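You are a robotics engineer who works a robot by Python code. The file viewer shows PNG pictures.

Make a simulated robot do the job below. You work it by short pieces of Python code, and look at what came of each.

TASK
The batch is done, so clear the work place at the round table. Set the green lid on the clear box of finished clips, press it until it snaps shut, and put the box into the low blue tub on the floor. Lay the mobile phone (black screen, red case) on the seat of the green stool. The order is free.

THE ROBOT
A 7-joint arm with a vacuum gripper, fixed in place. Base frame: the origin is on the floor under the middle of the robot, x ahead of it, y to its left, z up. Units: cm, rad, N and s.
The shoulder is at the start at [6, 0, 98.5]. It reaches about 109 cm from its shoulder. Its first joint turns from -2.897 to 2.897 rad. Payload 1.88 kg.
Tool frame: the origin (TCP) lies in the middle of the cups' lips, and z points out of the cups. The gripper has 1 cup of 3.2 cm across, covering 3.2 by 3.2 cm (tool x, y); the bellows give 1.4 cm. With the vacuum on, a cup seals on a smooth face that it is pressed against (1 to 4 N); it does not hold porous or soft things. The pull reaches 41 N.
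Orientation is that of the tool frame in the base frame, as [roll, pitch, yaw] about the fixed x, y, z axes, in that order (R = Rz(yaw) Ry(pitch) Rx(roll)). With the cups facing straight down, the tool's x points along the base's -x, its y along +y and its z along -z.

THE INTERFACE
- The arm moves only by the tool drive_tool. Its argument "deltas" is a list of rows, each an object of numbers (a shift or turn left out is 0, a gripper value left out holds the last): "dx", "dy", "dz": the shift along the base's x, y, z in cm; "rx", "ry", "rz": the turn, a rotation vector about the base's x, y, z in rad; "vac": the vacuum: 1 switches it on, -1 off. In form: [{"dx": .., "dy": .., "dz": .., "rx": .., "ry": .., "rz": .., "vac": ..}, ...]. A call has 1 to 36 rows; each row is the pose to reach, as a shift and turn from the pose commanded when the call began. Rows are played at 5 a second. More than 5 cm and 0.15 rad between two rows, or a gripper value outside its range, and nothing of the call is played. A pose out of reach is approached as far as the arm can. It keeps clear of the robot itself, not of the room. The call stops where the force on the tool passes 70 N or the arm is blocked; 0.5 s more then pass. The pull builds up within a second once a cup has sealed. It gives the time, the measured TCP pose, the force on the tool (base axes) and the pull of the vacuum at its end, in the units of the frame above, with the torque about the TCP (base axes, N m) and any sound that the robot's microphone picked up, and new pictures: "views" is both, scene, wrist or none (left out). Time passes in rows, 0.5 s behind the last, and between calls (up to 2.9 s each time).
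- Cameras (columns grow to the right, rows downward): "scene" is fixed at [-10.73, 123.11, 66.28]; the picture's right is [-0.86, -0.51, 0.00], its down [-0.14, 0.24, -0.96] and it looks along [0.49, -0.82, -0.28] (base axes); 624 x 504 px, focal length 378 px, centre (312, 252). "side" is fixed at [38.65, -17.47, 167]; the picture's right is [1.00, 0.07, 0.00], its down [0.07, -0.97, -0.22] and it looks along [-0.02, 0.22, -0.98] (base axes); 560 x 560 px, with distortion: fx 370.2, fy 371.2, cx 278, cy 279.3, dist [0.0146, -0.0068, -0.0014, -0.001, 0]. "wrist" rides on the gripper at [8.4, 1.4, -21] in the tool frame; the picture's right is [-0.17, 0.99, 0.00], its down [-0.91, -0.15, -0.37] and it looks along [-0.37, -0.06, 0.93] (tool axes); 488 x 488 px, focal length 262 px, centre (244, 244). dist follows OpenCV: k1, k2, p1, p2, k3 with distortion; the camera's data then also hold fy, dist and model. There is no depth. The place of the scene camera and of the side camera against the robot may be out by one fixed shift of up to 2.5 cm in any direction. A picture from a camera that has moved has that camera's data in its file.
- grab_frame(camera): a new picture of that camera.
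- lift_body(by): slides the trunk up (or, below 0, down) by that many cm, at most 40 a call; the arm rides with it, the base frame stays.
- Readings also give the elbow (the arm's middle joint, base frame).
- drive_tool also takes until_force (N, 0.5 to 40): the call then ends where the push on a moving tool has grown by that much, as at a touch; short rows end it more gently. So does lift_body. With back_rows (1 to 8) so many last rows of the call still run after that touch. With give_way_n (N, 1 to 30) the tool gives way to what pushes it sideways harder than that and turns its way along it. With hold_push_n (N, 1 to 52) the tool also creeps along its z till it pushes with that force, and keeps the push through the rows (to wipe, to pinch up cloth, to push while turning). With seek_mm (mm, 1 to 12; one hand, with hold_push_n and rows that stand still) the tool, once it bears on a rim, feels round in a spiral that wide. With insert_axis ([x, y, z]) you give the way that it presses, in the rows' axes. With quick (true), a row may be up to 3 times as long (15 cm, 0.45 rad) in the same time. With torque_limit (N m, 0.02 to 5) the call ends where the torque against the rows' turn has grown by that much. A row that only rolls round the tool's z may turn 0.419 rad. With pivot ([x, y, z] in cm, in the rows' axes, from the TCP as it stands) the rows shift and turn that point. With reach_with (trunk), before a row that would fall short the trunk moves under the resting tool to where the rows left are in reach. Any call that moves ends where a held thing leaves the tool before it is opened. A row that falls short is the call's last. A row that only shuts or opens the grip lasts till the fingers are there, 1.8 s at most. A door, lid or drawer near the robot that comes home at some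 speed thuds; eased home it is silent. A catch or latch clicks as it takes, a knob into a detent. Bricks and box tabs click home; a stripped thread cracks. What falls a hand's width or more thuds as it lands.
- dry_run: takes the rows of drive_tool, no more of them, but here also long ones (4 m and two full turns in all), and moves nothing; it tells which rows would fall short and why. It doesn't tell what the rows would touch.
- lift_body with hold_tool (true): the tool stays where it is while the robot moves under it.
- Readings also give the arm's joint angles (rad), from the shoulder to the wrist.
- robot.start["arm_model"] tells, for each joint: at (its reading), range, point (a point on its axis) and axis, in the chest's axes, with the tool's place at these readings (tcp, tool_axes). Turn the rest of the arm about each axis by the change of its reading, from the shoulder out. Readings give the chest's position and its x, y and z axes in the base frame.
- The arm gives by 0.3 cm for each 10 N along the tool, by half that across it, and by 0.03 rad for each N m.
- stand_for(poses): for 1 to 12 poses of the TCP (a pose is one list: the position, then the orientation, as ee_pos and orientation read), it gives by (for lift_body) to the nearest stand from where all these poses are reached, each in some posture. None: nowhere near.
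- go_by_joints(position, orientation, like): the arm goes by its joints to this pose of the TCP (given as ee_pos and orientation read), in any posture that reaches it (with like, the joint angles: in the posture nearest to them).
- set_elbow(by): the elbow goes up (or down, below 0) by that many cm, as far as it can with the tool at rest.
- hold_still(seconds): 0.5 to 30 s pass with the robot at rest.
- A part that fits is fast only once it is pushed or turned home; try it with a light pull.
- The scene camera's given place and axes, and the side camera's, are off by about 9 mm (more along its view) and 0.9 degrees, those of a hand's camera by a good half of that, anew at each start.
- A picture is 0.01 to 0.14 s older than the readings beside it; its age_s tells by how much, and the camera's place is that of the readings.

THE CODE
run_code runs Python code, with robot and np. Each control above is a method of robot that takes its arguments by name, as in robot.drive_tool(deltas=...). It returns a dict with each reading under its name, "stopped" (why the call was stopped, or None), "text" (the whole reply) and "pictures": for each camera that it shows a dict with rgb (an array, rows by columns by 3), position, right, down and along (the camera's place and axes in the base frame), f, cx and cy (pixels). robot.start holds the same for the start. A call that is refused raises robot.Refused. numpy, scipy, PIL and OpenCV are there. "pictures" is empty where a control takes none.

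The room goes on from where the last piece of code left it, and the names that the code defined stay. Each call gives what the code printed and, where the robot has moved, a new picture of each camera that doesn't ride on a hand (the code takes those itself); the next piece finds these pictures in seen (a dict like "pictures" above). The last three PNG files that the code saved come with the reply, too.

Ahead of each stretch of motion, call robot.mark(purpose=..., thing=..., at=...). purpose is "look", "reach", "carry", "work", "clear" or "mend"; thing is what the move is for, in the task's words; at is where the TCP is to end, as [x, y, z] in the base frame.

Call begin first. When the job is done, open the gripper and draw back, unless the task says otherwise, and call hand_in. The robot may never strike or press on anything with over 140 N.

Request:
begin()

```text
The code runs in /workdir/runs/start0.
t: 0.0
ee_pos: [19.92, 41.62, 83.25]
orientation: [-3.141, 0.0, -3.14]
contact_force: [0.0, -0.2, 0.1]
torque: [-0.02, 0.02, 0.0]
pull: 0.2
joint angles: [-1.246, -0.063, 0.524, 1.77, -0.286, 1.065, 0.958]
elbow: [9.46, 10.44, 134.32]
trunk travel left (down, up): [-42.8, 16.2]
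chest position: [-0.04, 0.1, 98.42]
chest axes: [[1.0, 0.0, 0.0002], [0.0, 1.0, -0.001], [-0.0002, 0.001, 1.0]]
at 0 s; pictures: scene, side
```

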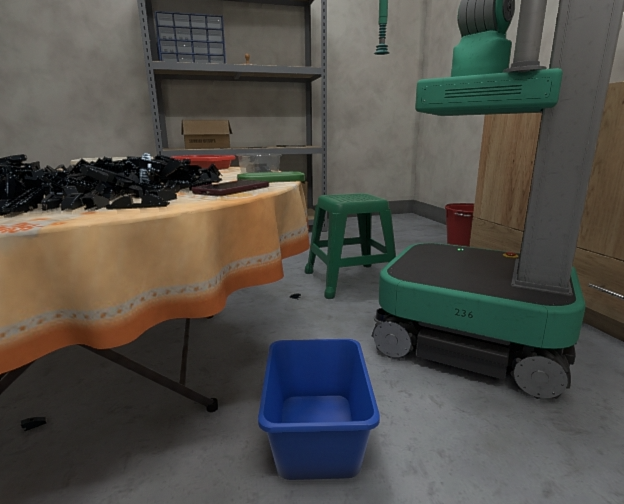

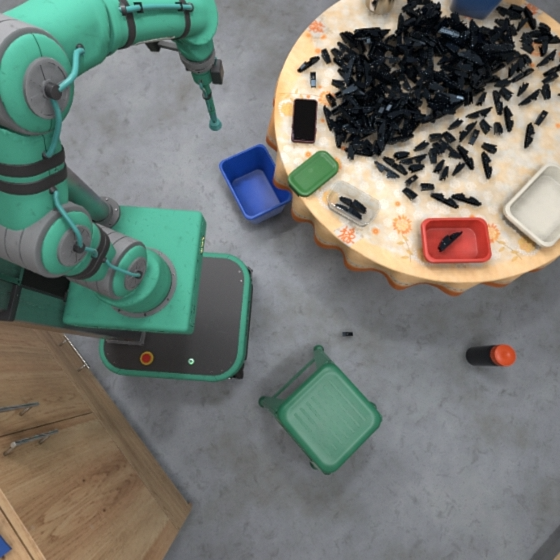

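```python
import cv2
from PIL import Image
print(robot.start.keys())
print(robot.start['arm_model'])
print(robot.start['text'])
P={}
for c in ['scene','side','wrist']:
    r=robot.grab_frame(camera=c)
    P[c]=r['pictures'][c]
    print(c,{k:v for k,v in P[c].items() if k!='rgb'})
def save(name,im,crop=None,s=1):
    if crop: im=im[crop[1]:crop[3],crop[0]:crop[2]]
    im=cv2.resize(im,None,fx=s,fy=s,interpolation=cv2.INTER_CUBIC)
    Image.fromarray(im).save(name)
save('a.png',P['side']['rgb'],(200,80,400,260),5)
save('b.png',P['scene']['rgb'],(160,130,420,310),4)
save('c.png',P['wrist']['rgb'],None,2)
```

```text
dict_keys(['stopped', 'text', 't', 'ee_pos', 'orientation', 'contact_force', 'torque', 'pull', 'joint angles', 'elbow', 'trunk travel left (down, up)', 'chest position', 'chest axes', 'pictures', 'arm_model'])
{'at': [-1.24617, -0.06318, 0.52395, 1.76959, -0.28588, 1.06465, 0.95871], 'range': [[-2.86234, 2.86234], [-1.46608, 2.05949], [-0.45379, 1.65806], [0.03491, 2.56563], [-2.86234, 2.86234], [-2.86234, 2.86234], [-3.00197, 3.00197]], 'point': [[6.02, -0.08, -17.24], [6.02, -0.1, 0.06], [5.62, -1.3, 19.84], [9.57, 10.39, 35.85], [13.43, 21.86, 31.49], [19.98, 41.35, 15.56], [19.98, 41.37, 8.56]], 'axis': [[-0.0002, 0.001, -1.0], [-0.9477, 0.319, 0.0005], [-0.9477, 0.319, 0.0005], [-0.9477, 0.319, 0.0005], [0.252, 0.7495, -0.6122], [-0.7091, 0.4983, -0.4988], [-0.0004, 0.0021, -1.0]], 'slides': [False, False, False, False, False, False, False], 'tcp': [19.97, 41.42, -15.04], 'tool_axes': [[-1.0, -0.0004, 0.0004], [-0.0004, 1.0, 0.0021], [-0.0004, 0.0021, -1.0]]}
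t: 0.0
ee_pos: [19.92, 41.62, 83.25]
orientation: [-3.141, 0.0, -3.14]
contact_force: [0.0, -0.2, 0.1]
torque: [-0.02, 0.02, 0.0]
pull: 0.2
joint angles: [-1.246, -0.063, 0.524, 1.77, -0.286, 1.065, 0.958]
elbow: [9.46, 10.44, 134.32]
trunk travel left (down, up): [-42.8, 16.2]
chest position: [-0.04, 0.1, 98.42]
chest axes: [[1.0, 0.0, 0.0002], [0.0, 1.0, -0.001], [-0.0002, 0.001, 1.0]]
scene {'position': array([-10.73, 123.11,  66.28]), 'right': array([-0.8593, -0.5114,  0.    ]), 'down': array([-0.1439,  0.2417, -0.9596]), 'along': array([ 0.4908, -0.8246, -0.2813]), 'f': 377.9, 'cx': 312.0, 'cy': 252.0, 'age_s': 0.033}
side {'position': array([ 38.65, -17.47, 167.  ]), 'right': array([0.9972, 0.0746, 0.    ]), 'down': array([ 0.0728, -0.9731, -0.2184]), 'along': array([-0.0163,  0.2178, -0.9759]), 'f': 370.2, 'cx': 278.0, 'cy': 279.3, 'fy': 371.2, 'dist': array([ 0.0146, -0.0068, -0.0014, -0.001 ,  0.    ]), 'model': 'radial', 'age_s': 0.032}
wrist {'position': array([ 11.55,  43.01, 104.23]), 'right': array([ 1.659e-01,  9.861e-01, -2.000e-04]), 'down': array([ 0.9146, -0.1538,  0.374 ]), 'along': array([ 0.3687, -0.0622, -0.9275]), 'f': 262.1, 'cx': 244.0, 'cy': 244.0, 'age_s': 0.038}
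at 0 s; pictures: a.png, b.png, c.png
```

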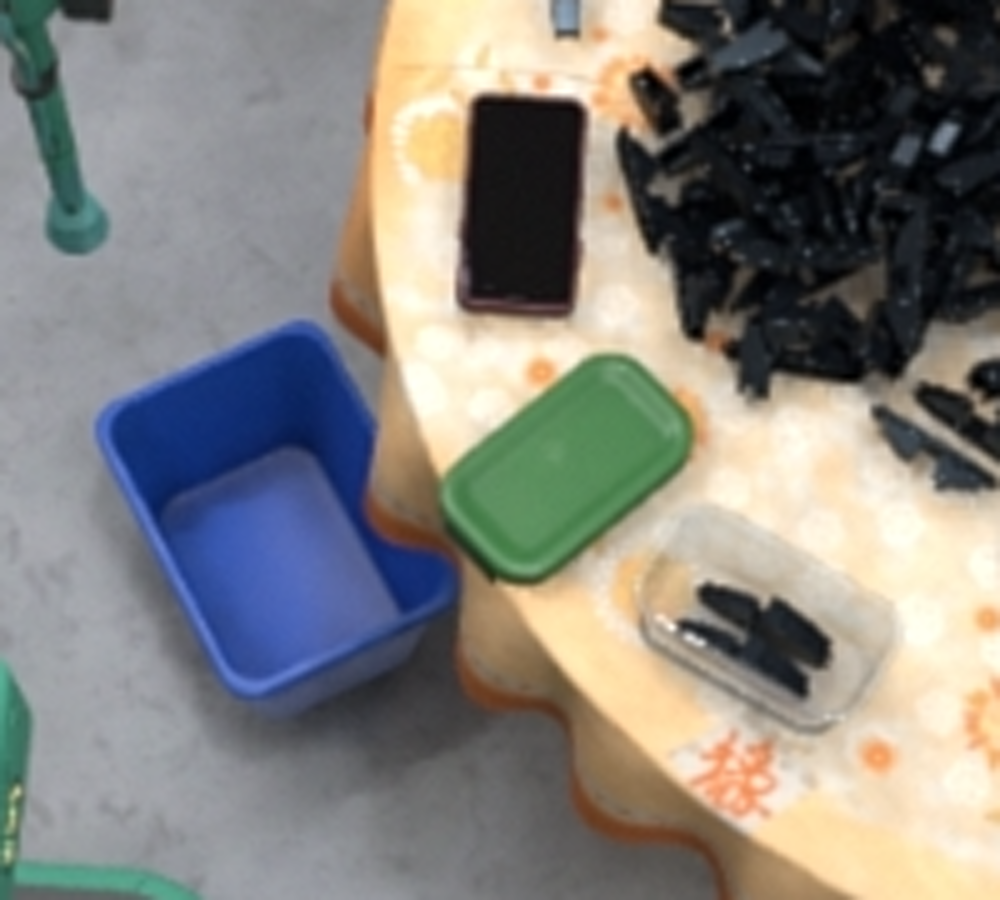

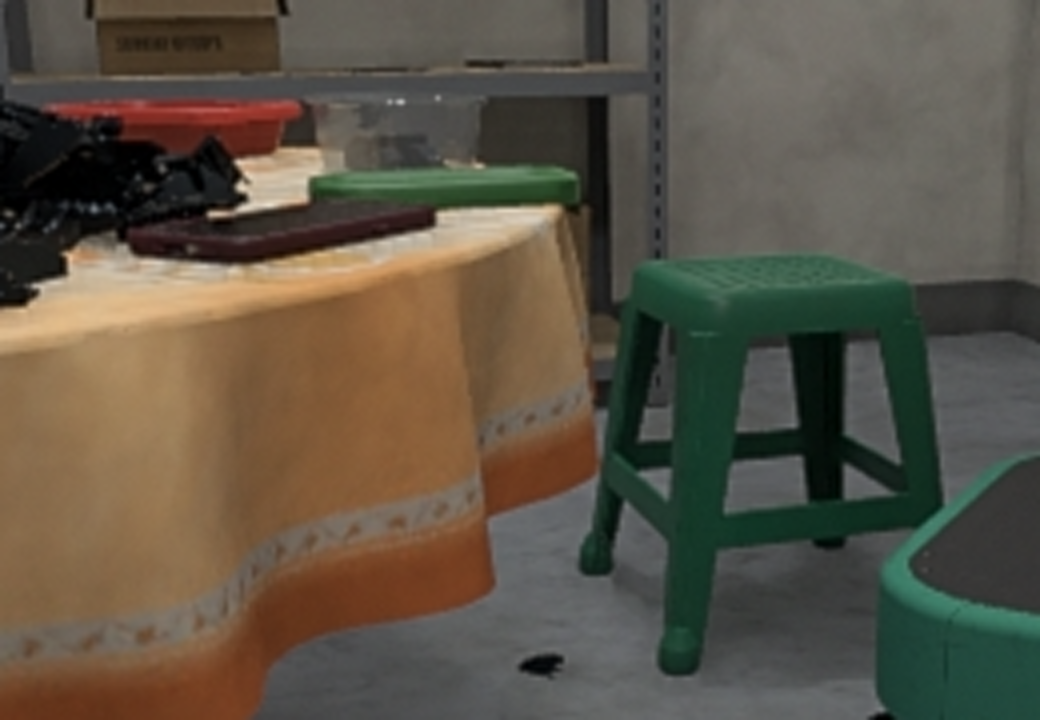

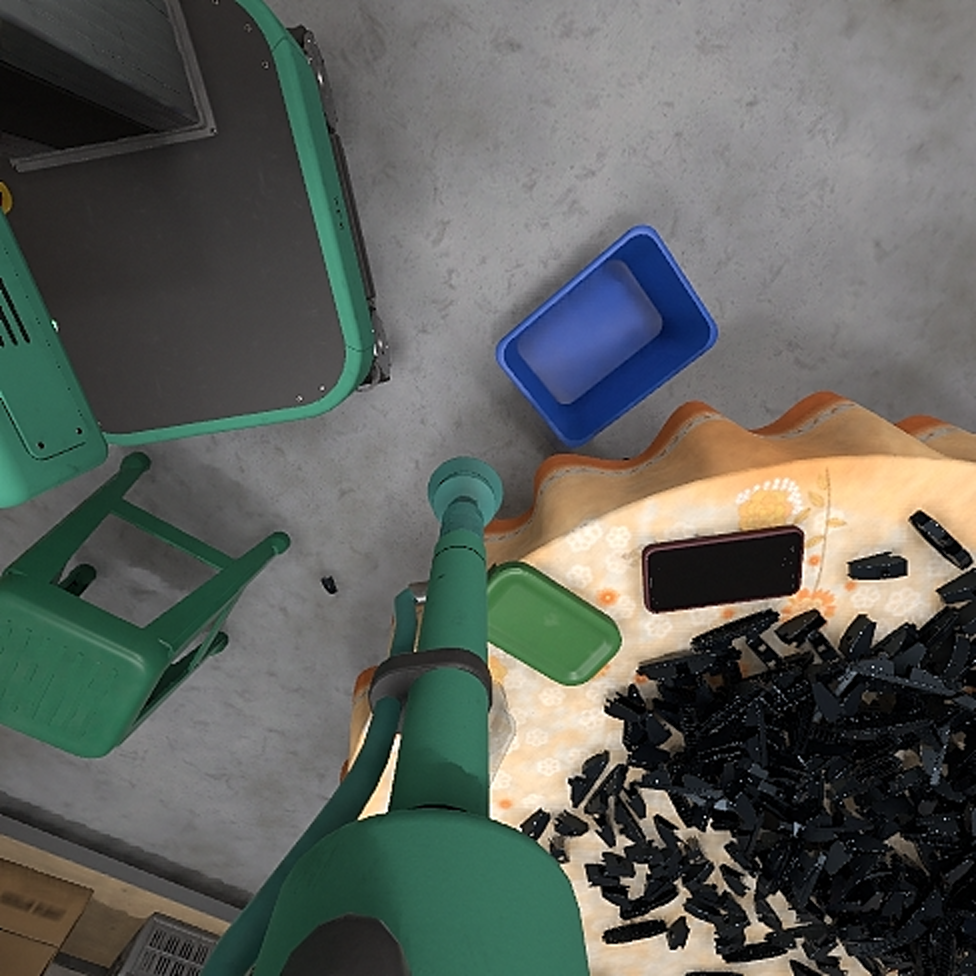

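```python
from scipy.spatial.transform import Rotation as Rot
from scipy.optimize import least_squares
def camR(c): return np.array([c['right'],c['down'],c['along']])
def KD(c):
    return np.array([[c['f'],0,c['cx']],[0,c.get('fy',c['f']),c['cy']],[0,0,1.]]), np.array(c.get('dist',np.zeros(5)),float)
def ray(c,uv):
    K,D=KD(c)
    p=cv2.undistortPoints(np.array(uv,float).reshape(-1,1,2),K,D).reshape(2)
    d=camR(c).T@np.array([p[0],p[1],1.]); return d/np.linalg.norm(d)
def proj(c,X):
    K,D=KD(c)
    Xc=(np.atleast_2d(X)-c['position'])@camR(c).T
    return cv2.projectPoints(Xc.astype(float),np.zeros(3),np.zeros(3),K,D)[0].reshape(-1,2)
def onz(c,uv,z):
    d=ray(c,uv); return c['position']+d*(z-c['position'][2])/d[2]
def tri(obs):
    A=np.zeros((3,3));b=np.zeros(3)
    for c,uv in obs:
        d=ray(c,uv);M=np.eye(3)-np.outer(d,d);A+=M;b+=M@c['position']
    X=np.linalg.solve(A,b)
    return X.round(2),[ (proj(c,X)[0]-uv).round(1) for c,uv in obs]
S=lambda x,y:(P['side'],(200+x/5,80+y/5))
C=lambda x,y:(P['scene'],(160+x/4,130+y/4))
W=lambda x,y:(P['wrist'],(x/2,y/2))
print('phone',tri([S(524,200),C(285,217),W(724,570)]))
print('lid',tri([S(567,465),C(445,175),W(547,623)]))
print('tubcorner',tri([S(305,325),(P['scene'],(262,427)),W(716,333)]))
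print('tubcorner',tri([S(100,420),(P['scene'],(376,424)),W(644,228)]))
print('tubcorner',tri([S(248,698),(P['scene'],(358,341)),W(499,352)]))
print('tubcorner',tri([S(458,590),(P['scene'],(272,342)),W(570,443)]))
print('clip',tri([(P['side'],(347.5,334)),C(541,664),W(329,583)]))
print('tcp',proj(P['side'],robot.start['ee_pos']),proj(P['scene'],robot.start['ee_pos']),proj(P['wrist'],robot.start['ee_pos']))
save('a.png',P['side']['rgb'],(240,320,400,490),5)
save('b.png',P['scene']['rgb'],(240,320,400,490),5)
save('c.png',P['scene']['rgb'],(340,0,440,80),8)
```

```text
phone (array([43.03, 62.77, 57.29]), [array([ 4. , -1.8]), array([7.1, 2. ]), array([ 2.1, -1.2])])
lid (array([46.73, 43.69, 57.73]), [array([ 3.6, -2.6]), array([6.3, 2.5]), array([1. , 1.1])])
tubcorner (array([25.37, 78.09, 16.24]), [array([ 3.4, -0.9]), array([6.2, 0.2]), array([ 0.4, -2.1])])
tubcorner (array([ 7.96, 67.1 , 16.45]), [array([ 3.6, -0.7]), array([4.5, 0.1]), array([-0.7, -2.8])])
tubcorner (array([22.85, 42.24, 16.77]), [array([ 2.2, -1.8]), array([2.7, 1. ]), array([-2. , -0.4])])
tubcorner (array([40.68, 53.2 , 16.64]), [array([ 3.1, -0.8]), array([7.1, 1.1]), array([1.8, 0.5])])
clip (array([69.62, -2.49,  2.61]), [array([ 3.1, -1.1]), array([5.5, 1. ]), array([1.6, 1.4])])
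tcp [[222.0292727  119.83575407]] [[386.81527485  54.96147251]] [[244.25594542 244.26016099]]
at 0 s; pictures: a.png, b.png, c.png
```

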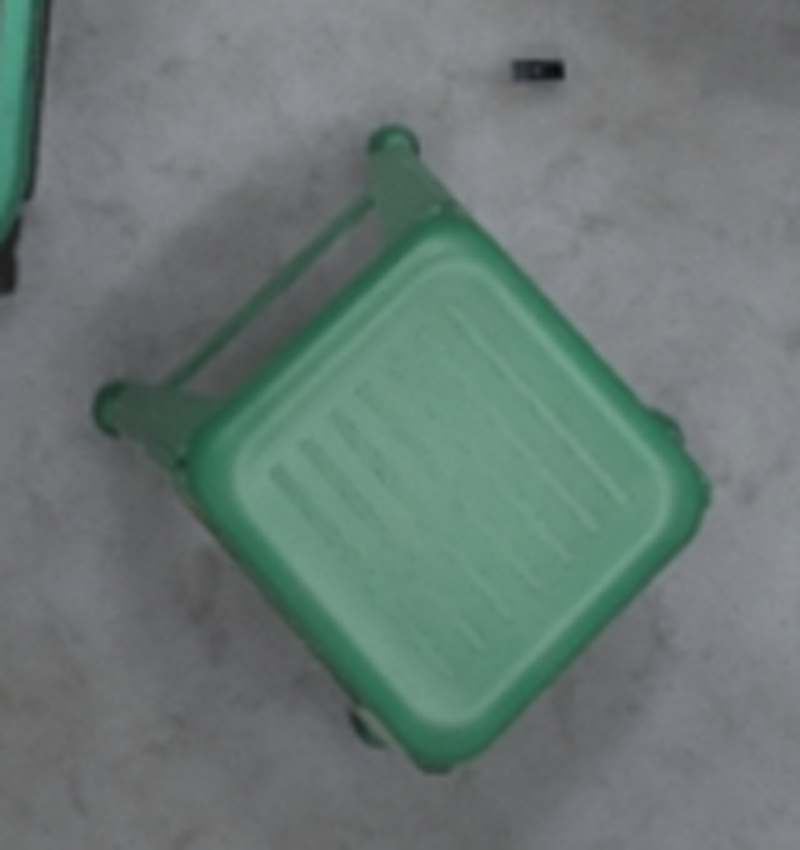

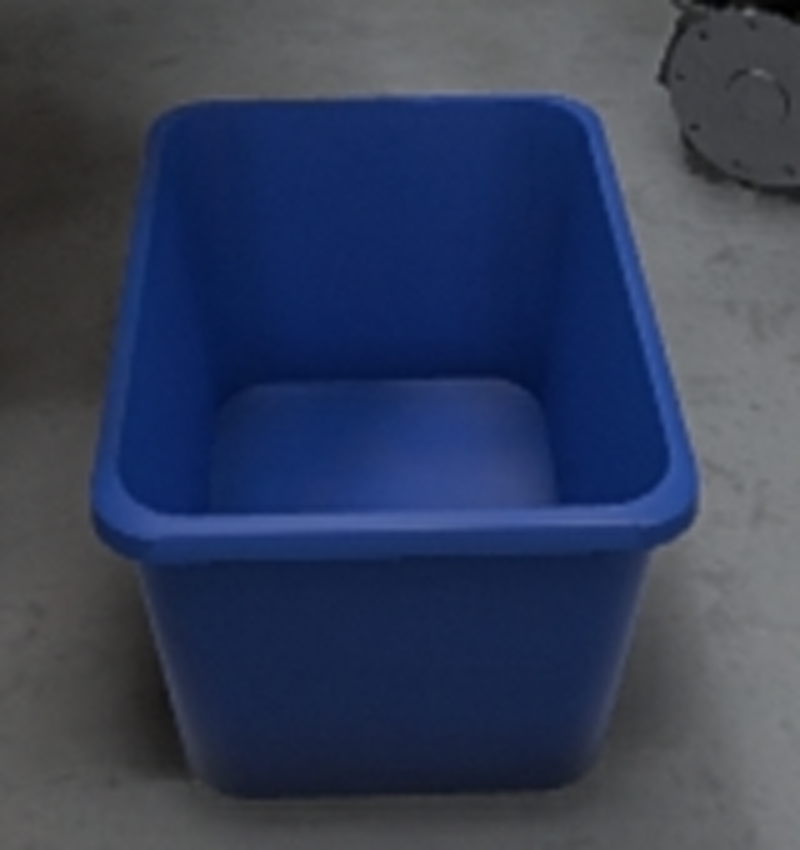

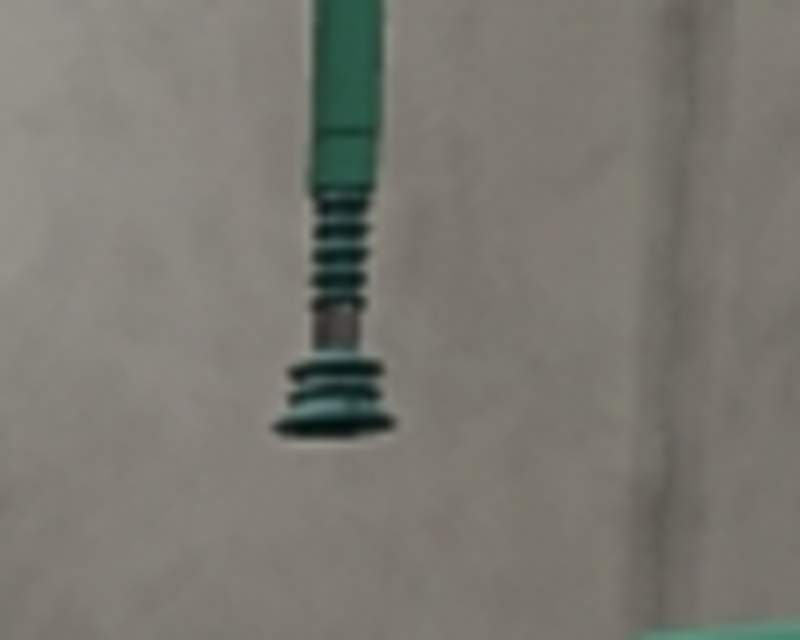

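```python
def corr(c,p):
    d=dict(c); R=camR(c); U,_,Vt=np.linalg.svd(R); R=U@Vt
    d['position']=c['position']+R.T@p[:3]
    R2=Rot.from_rotvec(p[3:6]).as_matrix()@R
    d['right'],d['down'],d['along']=R2
    return d
s=lambda x,y:('side',(200+x/5,80+y/5)); c_=lambda x,y:('scene',(160+x/4,130+y/4)); w=lambda x,y:('wrist',(x/2,y/2))
s2=lambda x,y:('side',(240+x/5,320+y/5)); c2=lambda x,y:('scene',(240+x/5,320+y/5))
pts={'phone':[s(524,200),c_(285,217),w(724,570)],
'lid':[s(567,465),c_(445,175),w(547,623)],
't1':[s(305,325),c2(108,510),w(715,333)],
't2':[s(102,420),c2(682,500),w(644,229)],
't3':[s(248,695),c2(592,103),w(499,352)],
't4':[s(455,590),c2(165,108),w(570,443)],
'clip':[s2(538,70),c_(541,664),w(329,583)],
'foot1':[s2(393,148),c_(596,556),w(279,542)],
'foot2':[s2(118,408),c_(680,653),w(138,464)],
}
tcp0=np.array(robot.start['ee_pos'])
tcpobs={'side':(215.4,125.6),'scene':(381.9,53),'wrist':(232.7,246.5)}
names=['side','scene','wrist']
def res(x):
    cs={n:corr(P[n],x[6*i:6*i+6]) for i,n in enumerate(names)}
    r=[]
    for j,(k,o) in enumerate(pts.items()):
        X=x[18+3*j:21+3*j]
        for n,uv in o: r+=list((proj(cs[n],X)[0]-uv)/0.8)
    for n,uv in tcpobs.items(): r+=list((proj(cs[n],tcp0)[0]-uv)/0.5)
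    r+=list(x[:18]/np.array([1.3]*3+[.012]*3+[1.3]*3+[.012]*3+[.5]*3+[.008]*3))
    return np.array(r)
x0=np.r_[np.zeros(18),np.concatenate([tri([(P[n],uv) for n,uv in o])[0] for o in pts.values()])]
so=least_squares(res,x0); np.set_printoptions(suppress=True,precision=3,linewidth=150)
print(so.cost,so.x[:18].reshape(3,6))
for j,k in enumerate(pts): print(k,so.x[18+3*j:21+3*j])
CAL={n:so.x[6*i:6*i+6] for i,n in enumerate(names)}
cs={n:corr(P[n],CAL[n]) for n in names}
print('stool',tri([(cs['side'],s2(450,490)[1]),(cs['scene'],c_(772,270)[1])]))
E=np.array([onz(cs['side'],uv,56.3)[:2] for uv in [s(388,5)[1],s(370,170)[1],s(395,370)[1],s(530,630)[1],s(700,790)[1],s(850,890)[1],(460,282),(520,274),(330,10)]])
f=least_squares(lambda p:np.hypot(*(E-p[:2]).T)-p[2],[90,60,50]);print(f.x,f.fun)
print('cloth',tri([(cs['side'],s(368,510)[1]),(cs['wrist'],w(545,458)[1])]),tri([(cs['side'],s(333,295)[1]),(cs['wrist'],w(692,402)[1])]))
print(robot.stand_for(poses=[[43,63,57,np.pi,0,np.pi],[55,-37,40,np.pi,0,np.pi],[47,44,57,np.pi,0,-1.4],[24,60,6,np.pi,0,np.pi]])['text'])
print(robot.stand_for(poses=[[43,63,57,np.pi,0,np.pi],[55,-37,40,np.pi,0,np.pi],[47,44,57,np.pi,0,-1.4]])['text'])
save('a.png',P['side']['rgb'],(100,0,300,150),5)
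```

```text
1433.4319223454384 [[ 1.872 -4.008  4.056  0.003 -0.008  0.041]
 [-9.728  2.955 -3.24   0.001 -0.116 -0.003]
 [ 0.126 -0.245  1.021  0.001 -0.037  0.045]]
phone [43.1   65.796 55.37 ]
lid [46.229 46.233 56.622]
t1 [26.015 81.465 14.241]
t2 [ 7.945 69.762 12.831]
t3 [21.889 44.693 14.166]
t4 [39.829 55.982 14.844]
clip [67.549  1.307  2.832]
foot1 [57.246 -4.203 11.202]
foot2 [ 43.912 -30.271  -3.567]
stool (array([ 54.19, -29.5 ,  41.51]), [array([-20. ,   3.6]), array([-13.9,  -2.4])])
[87.373 72.114 55.812] [ 0.47   0.192  0.358  0.084 -0.561 -0.437 -0.049  0.463 -0.519]
cloth (array([33.39, 49.01, 42.37]), [array([-0.6,  0.5]), array([0.8, 0.7])]) (array([28.89, 67.53, 39.76]), [array([ 0.1, -0.2]), array([-0.3, -0.2])])
by: None
by: -10.0
at 0 s; pictures: scene, side, a.png
```

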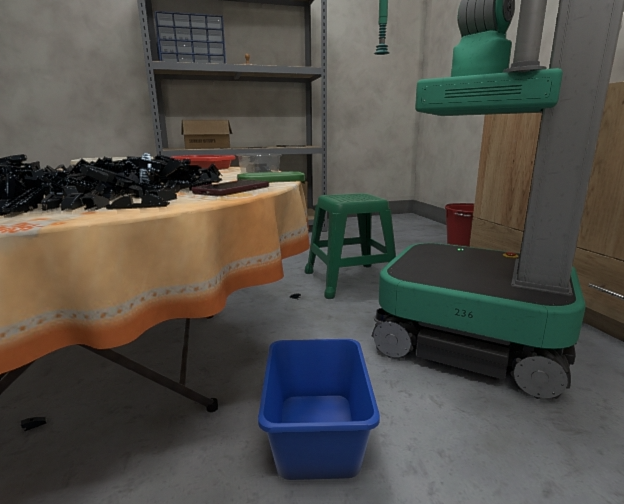

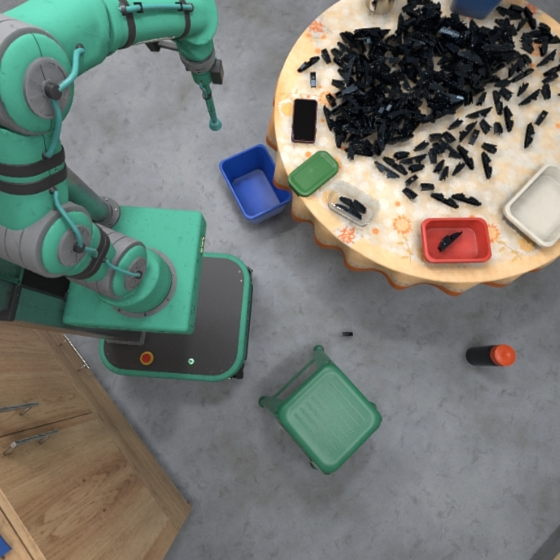

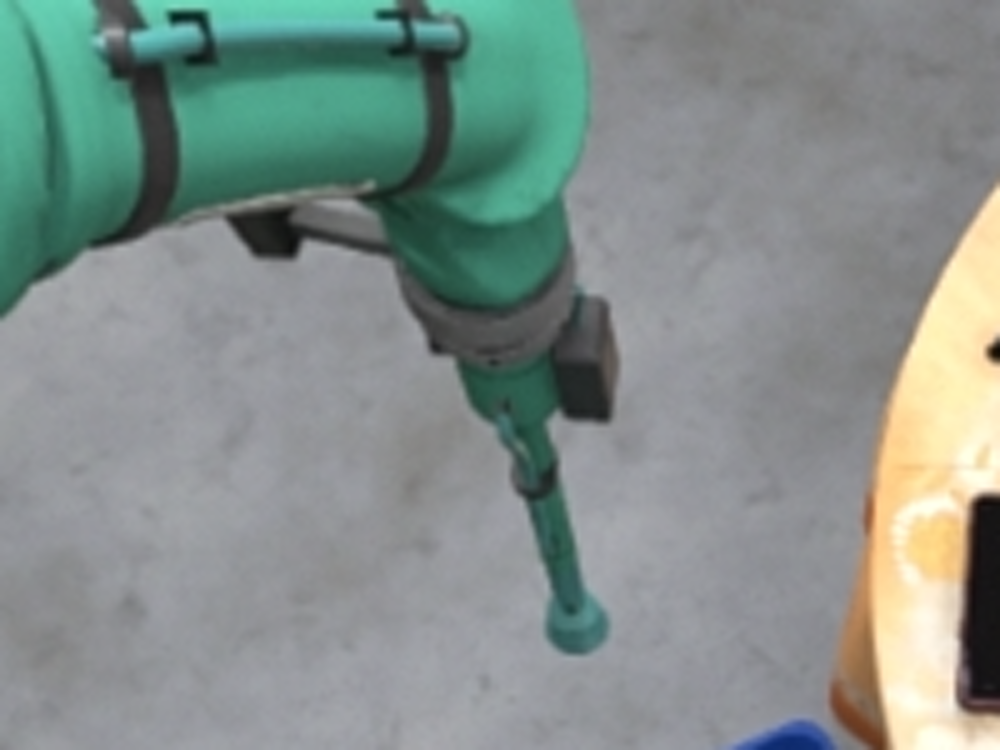

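```python
pts['foot1']=[s2(393,148),c_(680,653),w(279,542)]
pts['foot2']=[s2(118,408),w(138,464)]
x0=np.r_[np.zeros(18),np.concatenate([tri([(P[n],uv) for n,uv in o])[0] for o in pts.values()])]
so=least_squares(res,x0)
print(so.cost,so.x[:18].reshape(3,6))
for j,k in enumerate(pts): print(k,so.x[18+3*j:21+3*j])
CAL={n:so.x[6*i:6*i+6] for i,n in enumerate(names)}
cs={n:corr(P[n],CAL[n]) for n in names}
print('stool',tri([(cs['side'],s2(450,490)[1]),(cs['scene'],c_(772,270)[1])]))
print('cloth',tri([(cs['side'],s(368,510)[1]),(cs['wrist'],w(545,458)[1])]),tri([(cs['side'],s(333,295)[1]),(cs['wrist'],w(692,402)[1])]))
print('box',tri([(cs['side'],s(768,618)[1]),(cs['scene'],c_(396,100)[1])]))
for ps in ([[24,61,6,np.pi,0,np.pi]],[[24,61,6,np.pi,0,np.pi],[24,61,70,np.pi,0,np.pi]],[[24,61,6,np.pi,0,np.pi],[24,61,40,np.pi,0,np.pi]],[[24,61,6,np.pi,0,np.pi],[24,61,55,np.pi,0,np.pi]],[[57,-35,41,np.pi,0,np.pi]]):
    print(ps,robot.stand_for(poses=ps)['text'])
print(robot.dry_run(deltas=[dict(dx=23,dy=22,dz=-18),dict(dx=23,dy=22,dz=-27),dict(dx=23,dy=22,dz=-12),dict(dx=35,dy=-20,dz=-12),dict(dx=37,dy=-77,dz=-20),dict(dx=37,dy=-77,dz=-35),dict(dx=37,dy=-77,dz=-42)])['text'])
```

```text
21.05124480563876 [[ 1.349 -1.159  1.343 -0.008  0.    -0.004]
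 [-0.621  0.665  0.038 -0.003 -0.015 -0.009]
 [ 0.815 -0.219 -0.705  0.001 -0.008  0.006]]
phone [43.062 63.899 57.485]
lid [46.614 44.853 57.924]
t1 [25.595 79.181 17.667]
t2 [ 8.233 68.451 17.487]
t3 [22.57  43.951 17.479]
t4 [40.477 54.567 17.416]
clip [68.957 -0.641  3.656]
foot1 [56.591 -8.161  4.674]
foot2 [ 34.873 -30.948   4.43 ]
stool (array([ 57.3 , -30.89,  42.04]), [array([ 0., -0.]), array([0., 0.])])
cloth (array([33.35, 48.12, 42.99]), [array([-0.6,  0.6]), array([0.9, 0.8])]) (array([29.5 , 66.88, 40.89]), [array([-0. ,  0.1]), array([0.1, 0.1])])
box (array([59.2 , 33.03, 62.12]), [array([ 0.2, -0.1]), array([0.2, 0.1])])
[[24, 61, 6, 3.141592653589793, 0, 3.141592653589793]] by: -40.0
[[24, 61, 6, 3.141592653589793, 0, 3.141592653589793], [24, 61, 70, 3.141592653589793, 0, 3.141592653589793]] by: -30.0
[[24, 61, 6, 3.141592653589793, 0, 3.141592653589793], [24, 61, 40, 3.141592653589793, 0, 3.141592653589793]] by: -40.0
[[24, 61, 6, 3.141592653589793, 0, 3.141592653589793], [24, 61, 55, 3.141592653589793, 0, 3.141592653589793]] by: -30.0
[[57, -35, 41, 3.141592653589793, 0, 3.141592653589793]] by: -20.0
every row is in reach
at 0 s; pictures: scene, side
```

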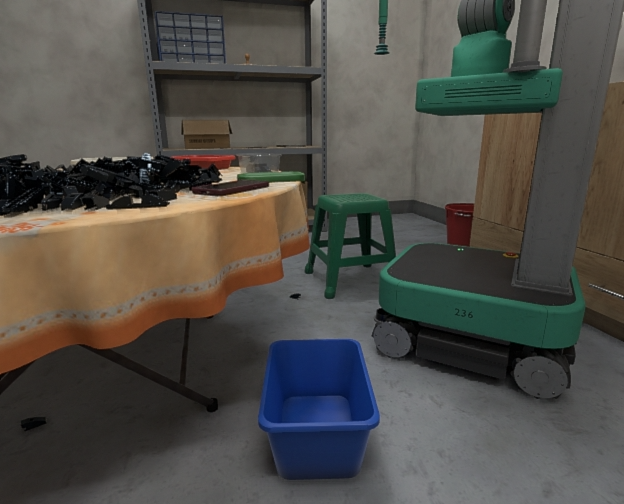

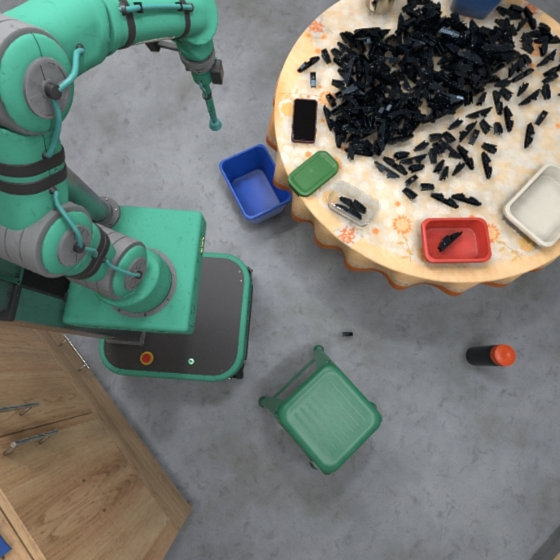

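```python
from scipy.interpolate import BSpline
last=robot.start
V=[]  # still views
def snap(tag,n=4):
    v={'tag':tag,'pos':np.array(last['ee_pos']),'rpy':np.array(last['orientation'])}
    for c in names:
        ims=[robot.grab_frame(camera=c)['pictures'][c] for _ in range(n)]
        d=dict(ims[-1]); d['rgb']=np.mean([i['rgb'].astype(float) for i in ims],0).round().astype(np.uint8); v[c]=d
    V.append(v); return v
snap('start')
def Rdown(psi): return Rot.from_euler('xyz',[np.pi,0,np.pi+psi])
def mkrows(ctrl,psi=None,vac=None,step=4.2,astep=0.13,p0=None,minrows=3):
    p0=np.array(last['ee_pos']) if p0 is None else np.array(p0)
    ctrl=np.vstack([p0,np.atleast_2d(ctrl)]); n=len(ctrl); k=min(2,n-1)
    sp=BSpline(np.r_[[0]*k,np.linspace(0,1,n-k+1),[1]*k],ctrl,k)
    u=np.linspace(0,1,600); X=sp(u); L=np.r_[0,np.cumsum(np.linalg.norm(np.diff(X,axis=0),axis=1))]
    rv=np.zeros(3) if psi is None else (Rdown(psi)*Rot.from_euler('xyz',last['orientation']).inv()).as_rotvec()
    for N in range(minrows,60):
        wv=np.minimum(1,np.minimum(np.arange(N)+.6,np.arange(N)[::-1]+.6)/2.6); f=np.cumsum(wv)/wv.sum(); m=wv.max()/wv.sum()
        if m*L[-1]<=step and m*np.linalg.norm(rv)<=astep: break
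    rows=[]
    for t in f:
        p=sp(np.interp(t*L[-1],L,u))-p0
        r=dict(zip(['dx','dy','dz','rx','ry','rz'],map(float,np.r_[p,rv*t].round(4))))
        if vac is not None: r['vac']=vac
        rows.append(r)
    return rows
def drive(rows,**kw):
    global last
    last=robot.drive_tool(deltas=rows,**kw); print(last['text']); return last
robot.mark(purpose='reach',thing='mobile phone',at=[43.1,63.9,57.4])
drive(mkrows([[42,63,71],[43.1,63.9,62.5]],psi=0))
v=snap('over phone')
save('a.png',v['wrist']['rgb'],None,2)
save('b.png',v['scene']['rgb'],(160,110,330,220),6)
```

```text
t: 3.5
ee_pos: [43.26, 63.83, 62.49]
orientation: [-3.141, 0.0, -3.14]
contact_force: [0.5, -0.2, -0.5]
torque: [0.03, 0.01, 0.02]
pull: 0.0
joint angles: [-1.042, 1.115, 0.236, 0.709, -0.354, 1.274, 0.688]
elbow: [25.15, 32.69, 107.46]
joints allow a turn about the tool's z of: [2.269, -3.665]
trunk travel left (down, up): [-42.8, 16.2]
chest position: [0.09, 0.26, 98.45]
chest axes: [[1.0, 0.0, -0.0004], [0.0, 1.0, -0.0017], [0.0004, 0.0017, 1.0]]
at 4 s; pictures: scene, side, a.png, b.png
```

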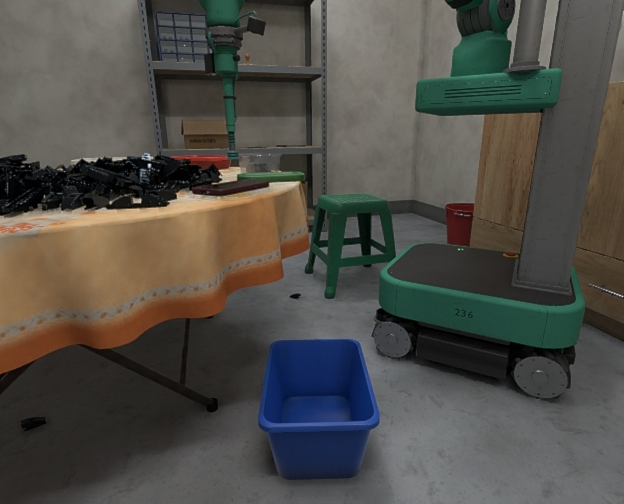

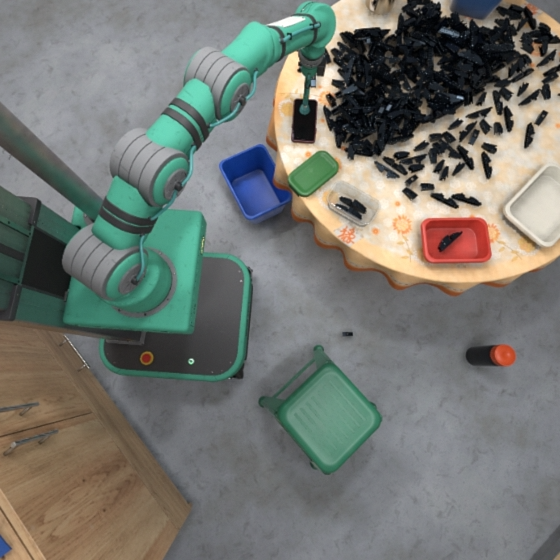

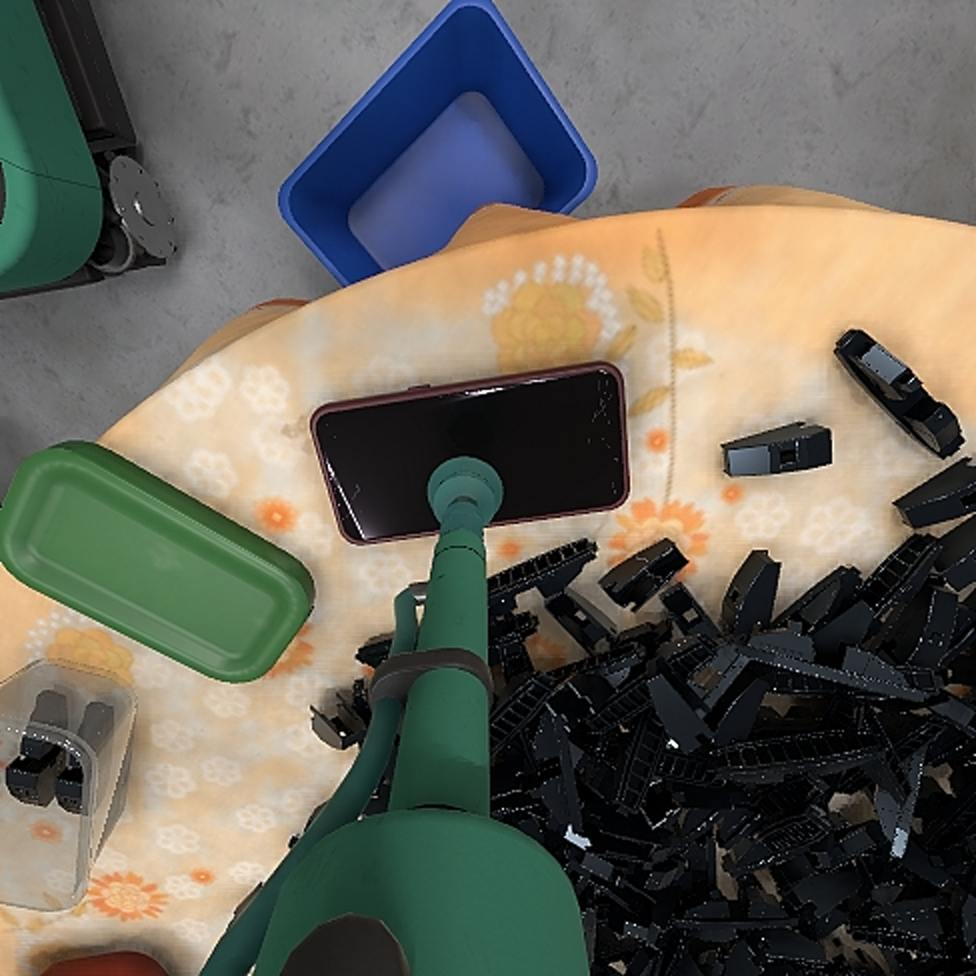

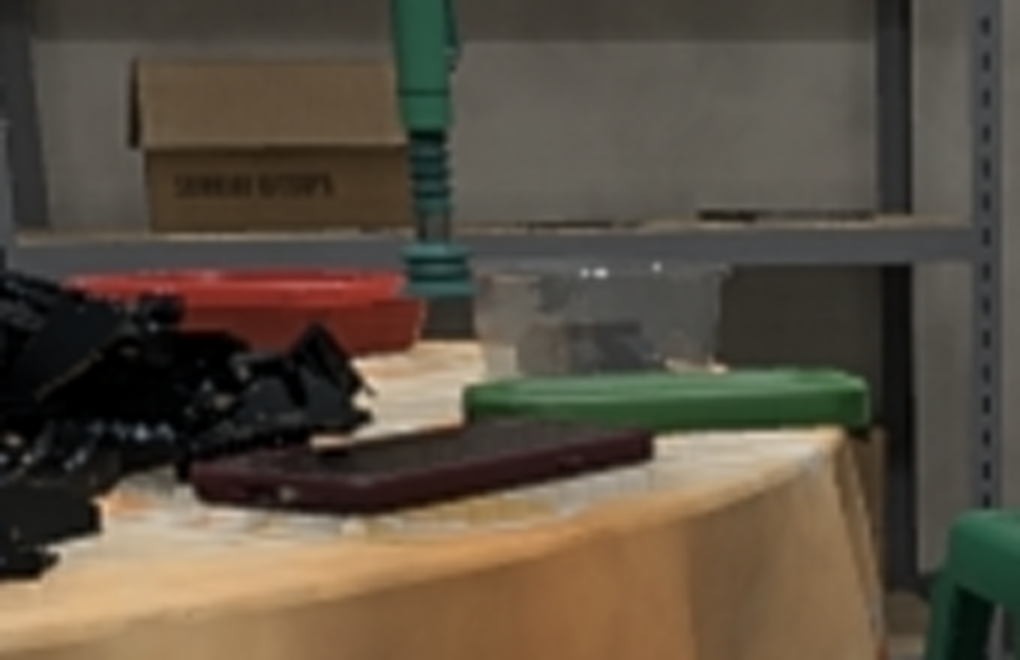

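```python
cw=corr(V[1]['wrist'],CAL['wrist']); cw0=corr(V[0]['wrist'],CAL['wrist'])
q=[(305,408),(624,359),(632,508),(344,548)]
q0=[(641,546),(803,525),(802,598),(646,614)]
X=np.array([onz(cw,np.array(a)/2,57.3) for a in q]);print(X,X.mean(0))
for a,b in zip(q,q0): print(tri([(cw,np.array(a)/2),(cw0,np.array(b)/2)]))
print(tri([(cw,np.array((277,516))/2),(cw0,np.array((607,596))/2)]))
print(proj(cs['side'],last['ee_pos']),proj(cs['scene'],last['ee_pos']),160+437/6,110+293/6)
save('a.png',V[1]['side']['rgb'],(270,70,390,240),6)
```

```text
[[39.028 55.913 57.3  ]
 [39.134 72.361 57.3  ]
 [47.396 72.307 57.3  ]
 [47.29  55.791 57.3  ]] [43.212 64.093 57.3  ]
(array([39.17, 55.72, 56.96]), [array([-0.3,  0.8]), array([ 0.2, -0.4])])
(array([39.34, 72.27, 56.95]), [array([-1.6,  1.7]), array([ 0.9, -0.7])])
(array([47.2 , 71.95, 58.18]), [array([-1.2,  2.2]), array([ 0.7, -1.1])])
(array([47.38, 55.74, 57.32]), [array([-0.2,  0.8]), array([ 0.1, -0.5])])
(array([45.29, 51.94, 56.07]), [array([-0.2,  0.7]), array([ 0.1, -0.4])])
[[306.629 109.916]] [[228.815 158.836]] 232.83333333333331 158.83333333333334
at 4 s; pictures: a.png
```

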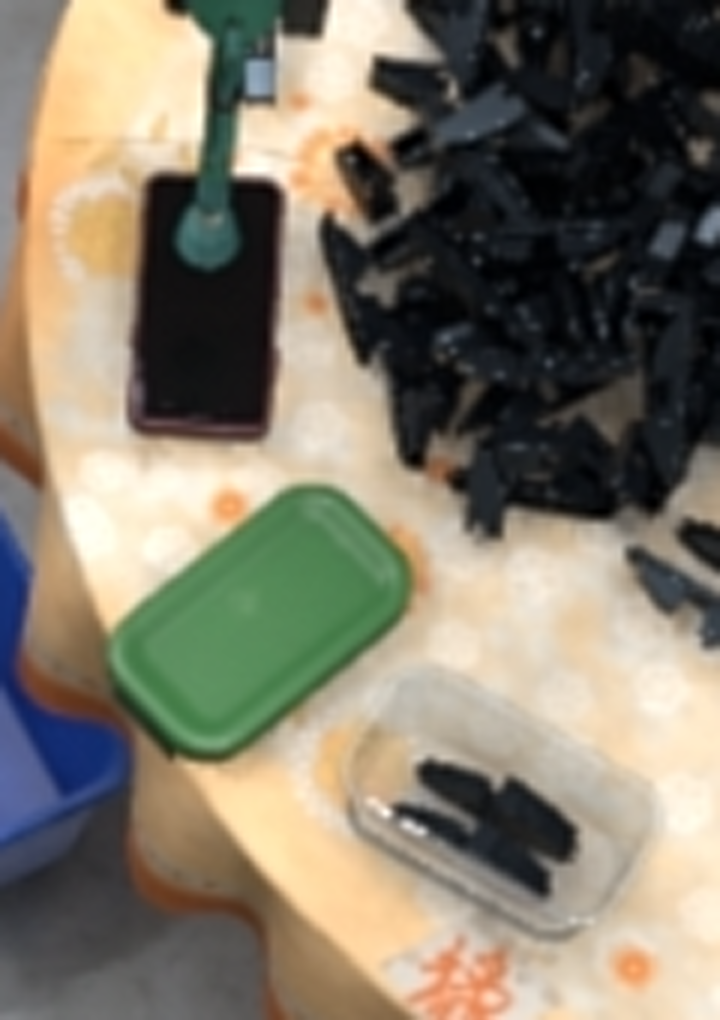

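```python
robot.mark(purpose='reach',thing='mobile phone',at=[43.2,64.0,57.0])
zs=[-1.5,-3,-4,-4.4]+list(np.arange(-4.7,-7.2,-0.3))
drive([dict(dz=float(z),dy=0.15,vac=1) for z in zs],until_force=4)
v=snap('on phone')
save('a.png',v['wrist']['rgb'],None,2)
save('b.png',v['scene']['rgb'],(160,110,330,220),6)
```

```text
t: 6.5
ee_pos: [43.07, 63.98, 57.67]
orientation: [-3.139, 0.0, -3.14]
contact_force: [-0.3, -0.2, -0.8]
torque: [0.01, 0.02, 0.01]
pull: 41.2
joint angles: [-1.045, 1.215, 0.229, 0.649, -0.34, 1.236, 0.703]
elbow: [25.48, 33.3, 104.3]
joints allow a turn about the tool's z of: [2.269, -3.665]
trunk travel left (down, up): [-42.8, 16.2]
chest position: [-0.06, 0.03, 98.38]
chest axes: [[1.0, 0.0, 0.0004], [0.0, 1.0, -0.0005], [-0.0004, 0.0005, 1.0]]
stopped in row 7: the force on the tool changed by as much as was asked; the commanded pose now lies on the row's line, as far along as the tool got
at 7 s; pictures: scene, side, a.png, b.png
```

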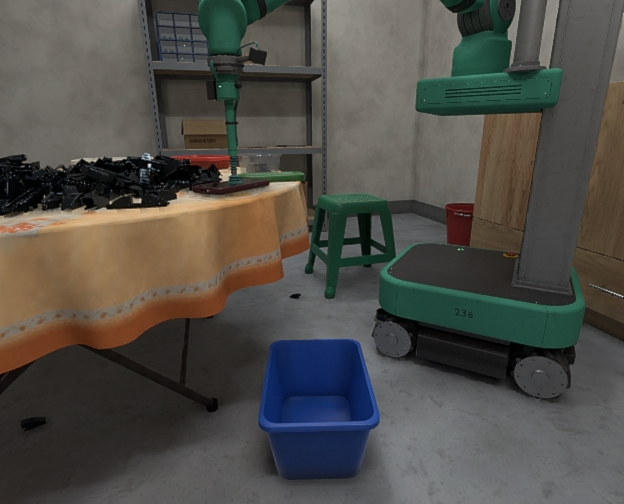

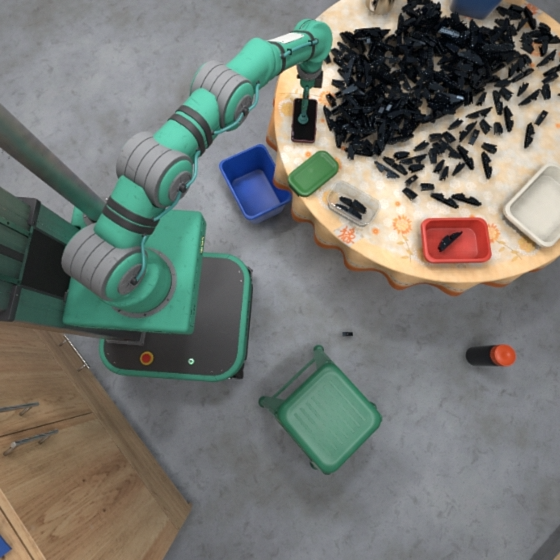

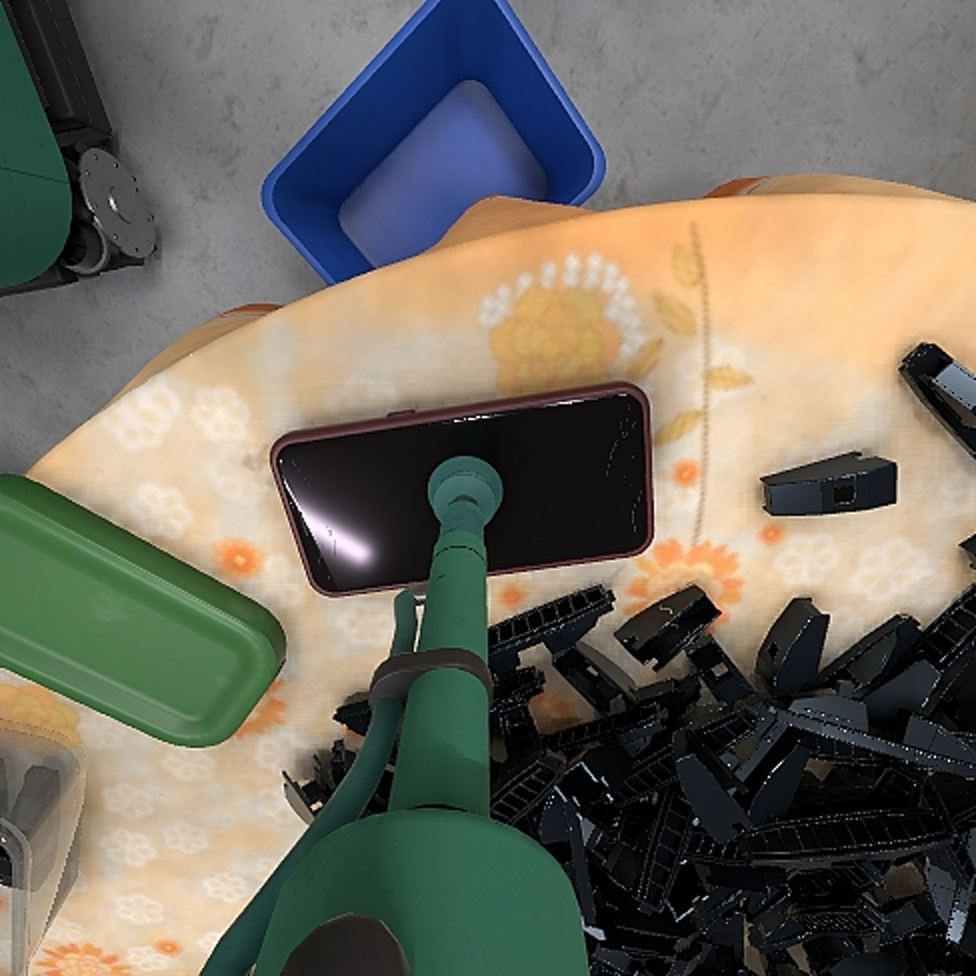

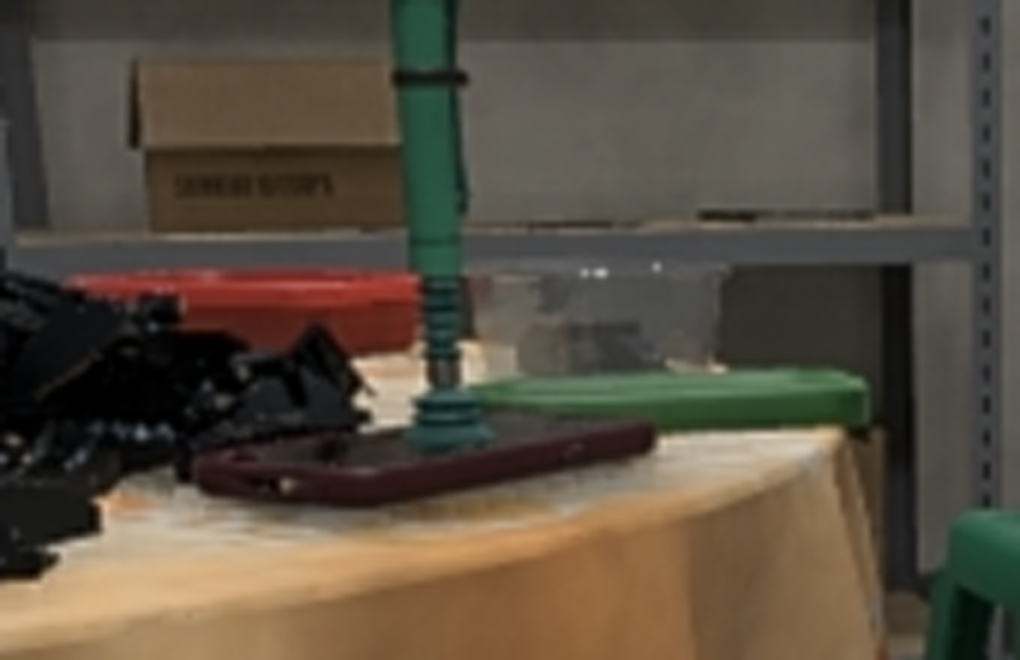

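```python
rows=mkrows([[43.1,64,69],[47,38,69],[56.5,-26,64],[57.3,-30.9,48.5]],psi=0,step=4.4)
print(len(rows)); d=robot.dry_run(deltas=rows);print(d['text'])
if 'every row' in d['text']:
    robot.mark(purpose='carry',thing='mobile phone',at=[57.3,-30.9,43.2])
    drive(rows)
    v=snap('over stool')
    save('a.png',v['wrist']['rgb'],None,2)
    save('b.png',v['scene']['rgb'],(290,140,420,260),7)
    save('c.png',v['side']['rgb'],(240,320,400,490),5)
```

```text
28
every row is in reach
t: 13.3
ee_pos: [57.26, -30.82, 48.58]
orientation: [-3.139, 0.0, -3.14]
contact_force: [0.5, -0.4, -1.7]
torque: [0.01, 0.03, -0.01]
pull: 40.4
joint angles: [0.541, 0.899, 0.56, 1.105, -0.175, 0.67, -0.712]
elbow: [36.7, -18.4, 109.08]
joints allow a turn about the tool's z of: [3.665, -2.269]
trunk travel left (down, up): [-42.8, 16.2]
chest position: [-0.05, 0.01, 98.38]
chest axes: [[1.0, 0.0, 0.0003], [0.0, 1.0, -0.0003], [-0.0003, 0.0003, 1.0]]
at 13 s; pictures: scene, side, a.png, b.png, c.png
```

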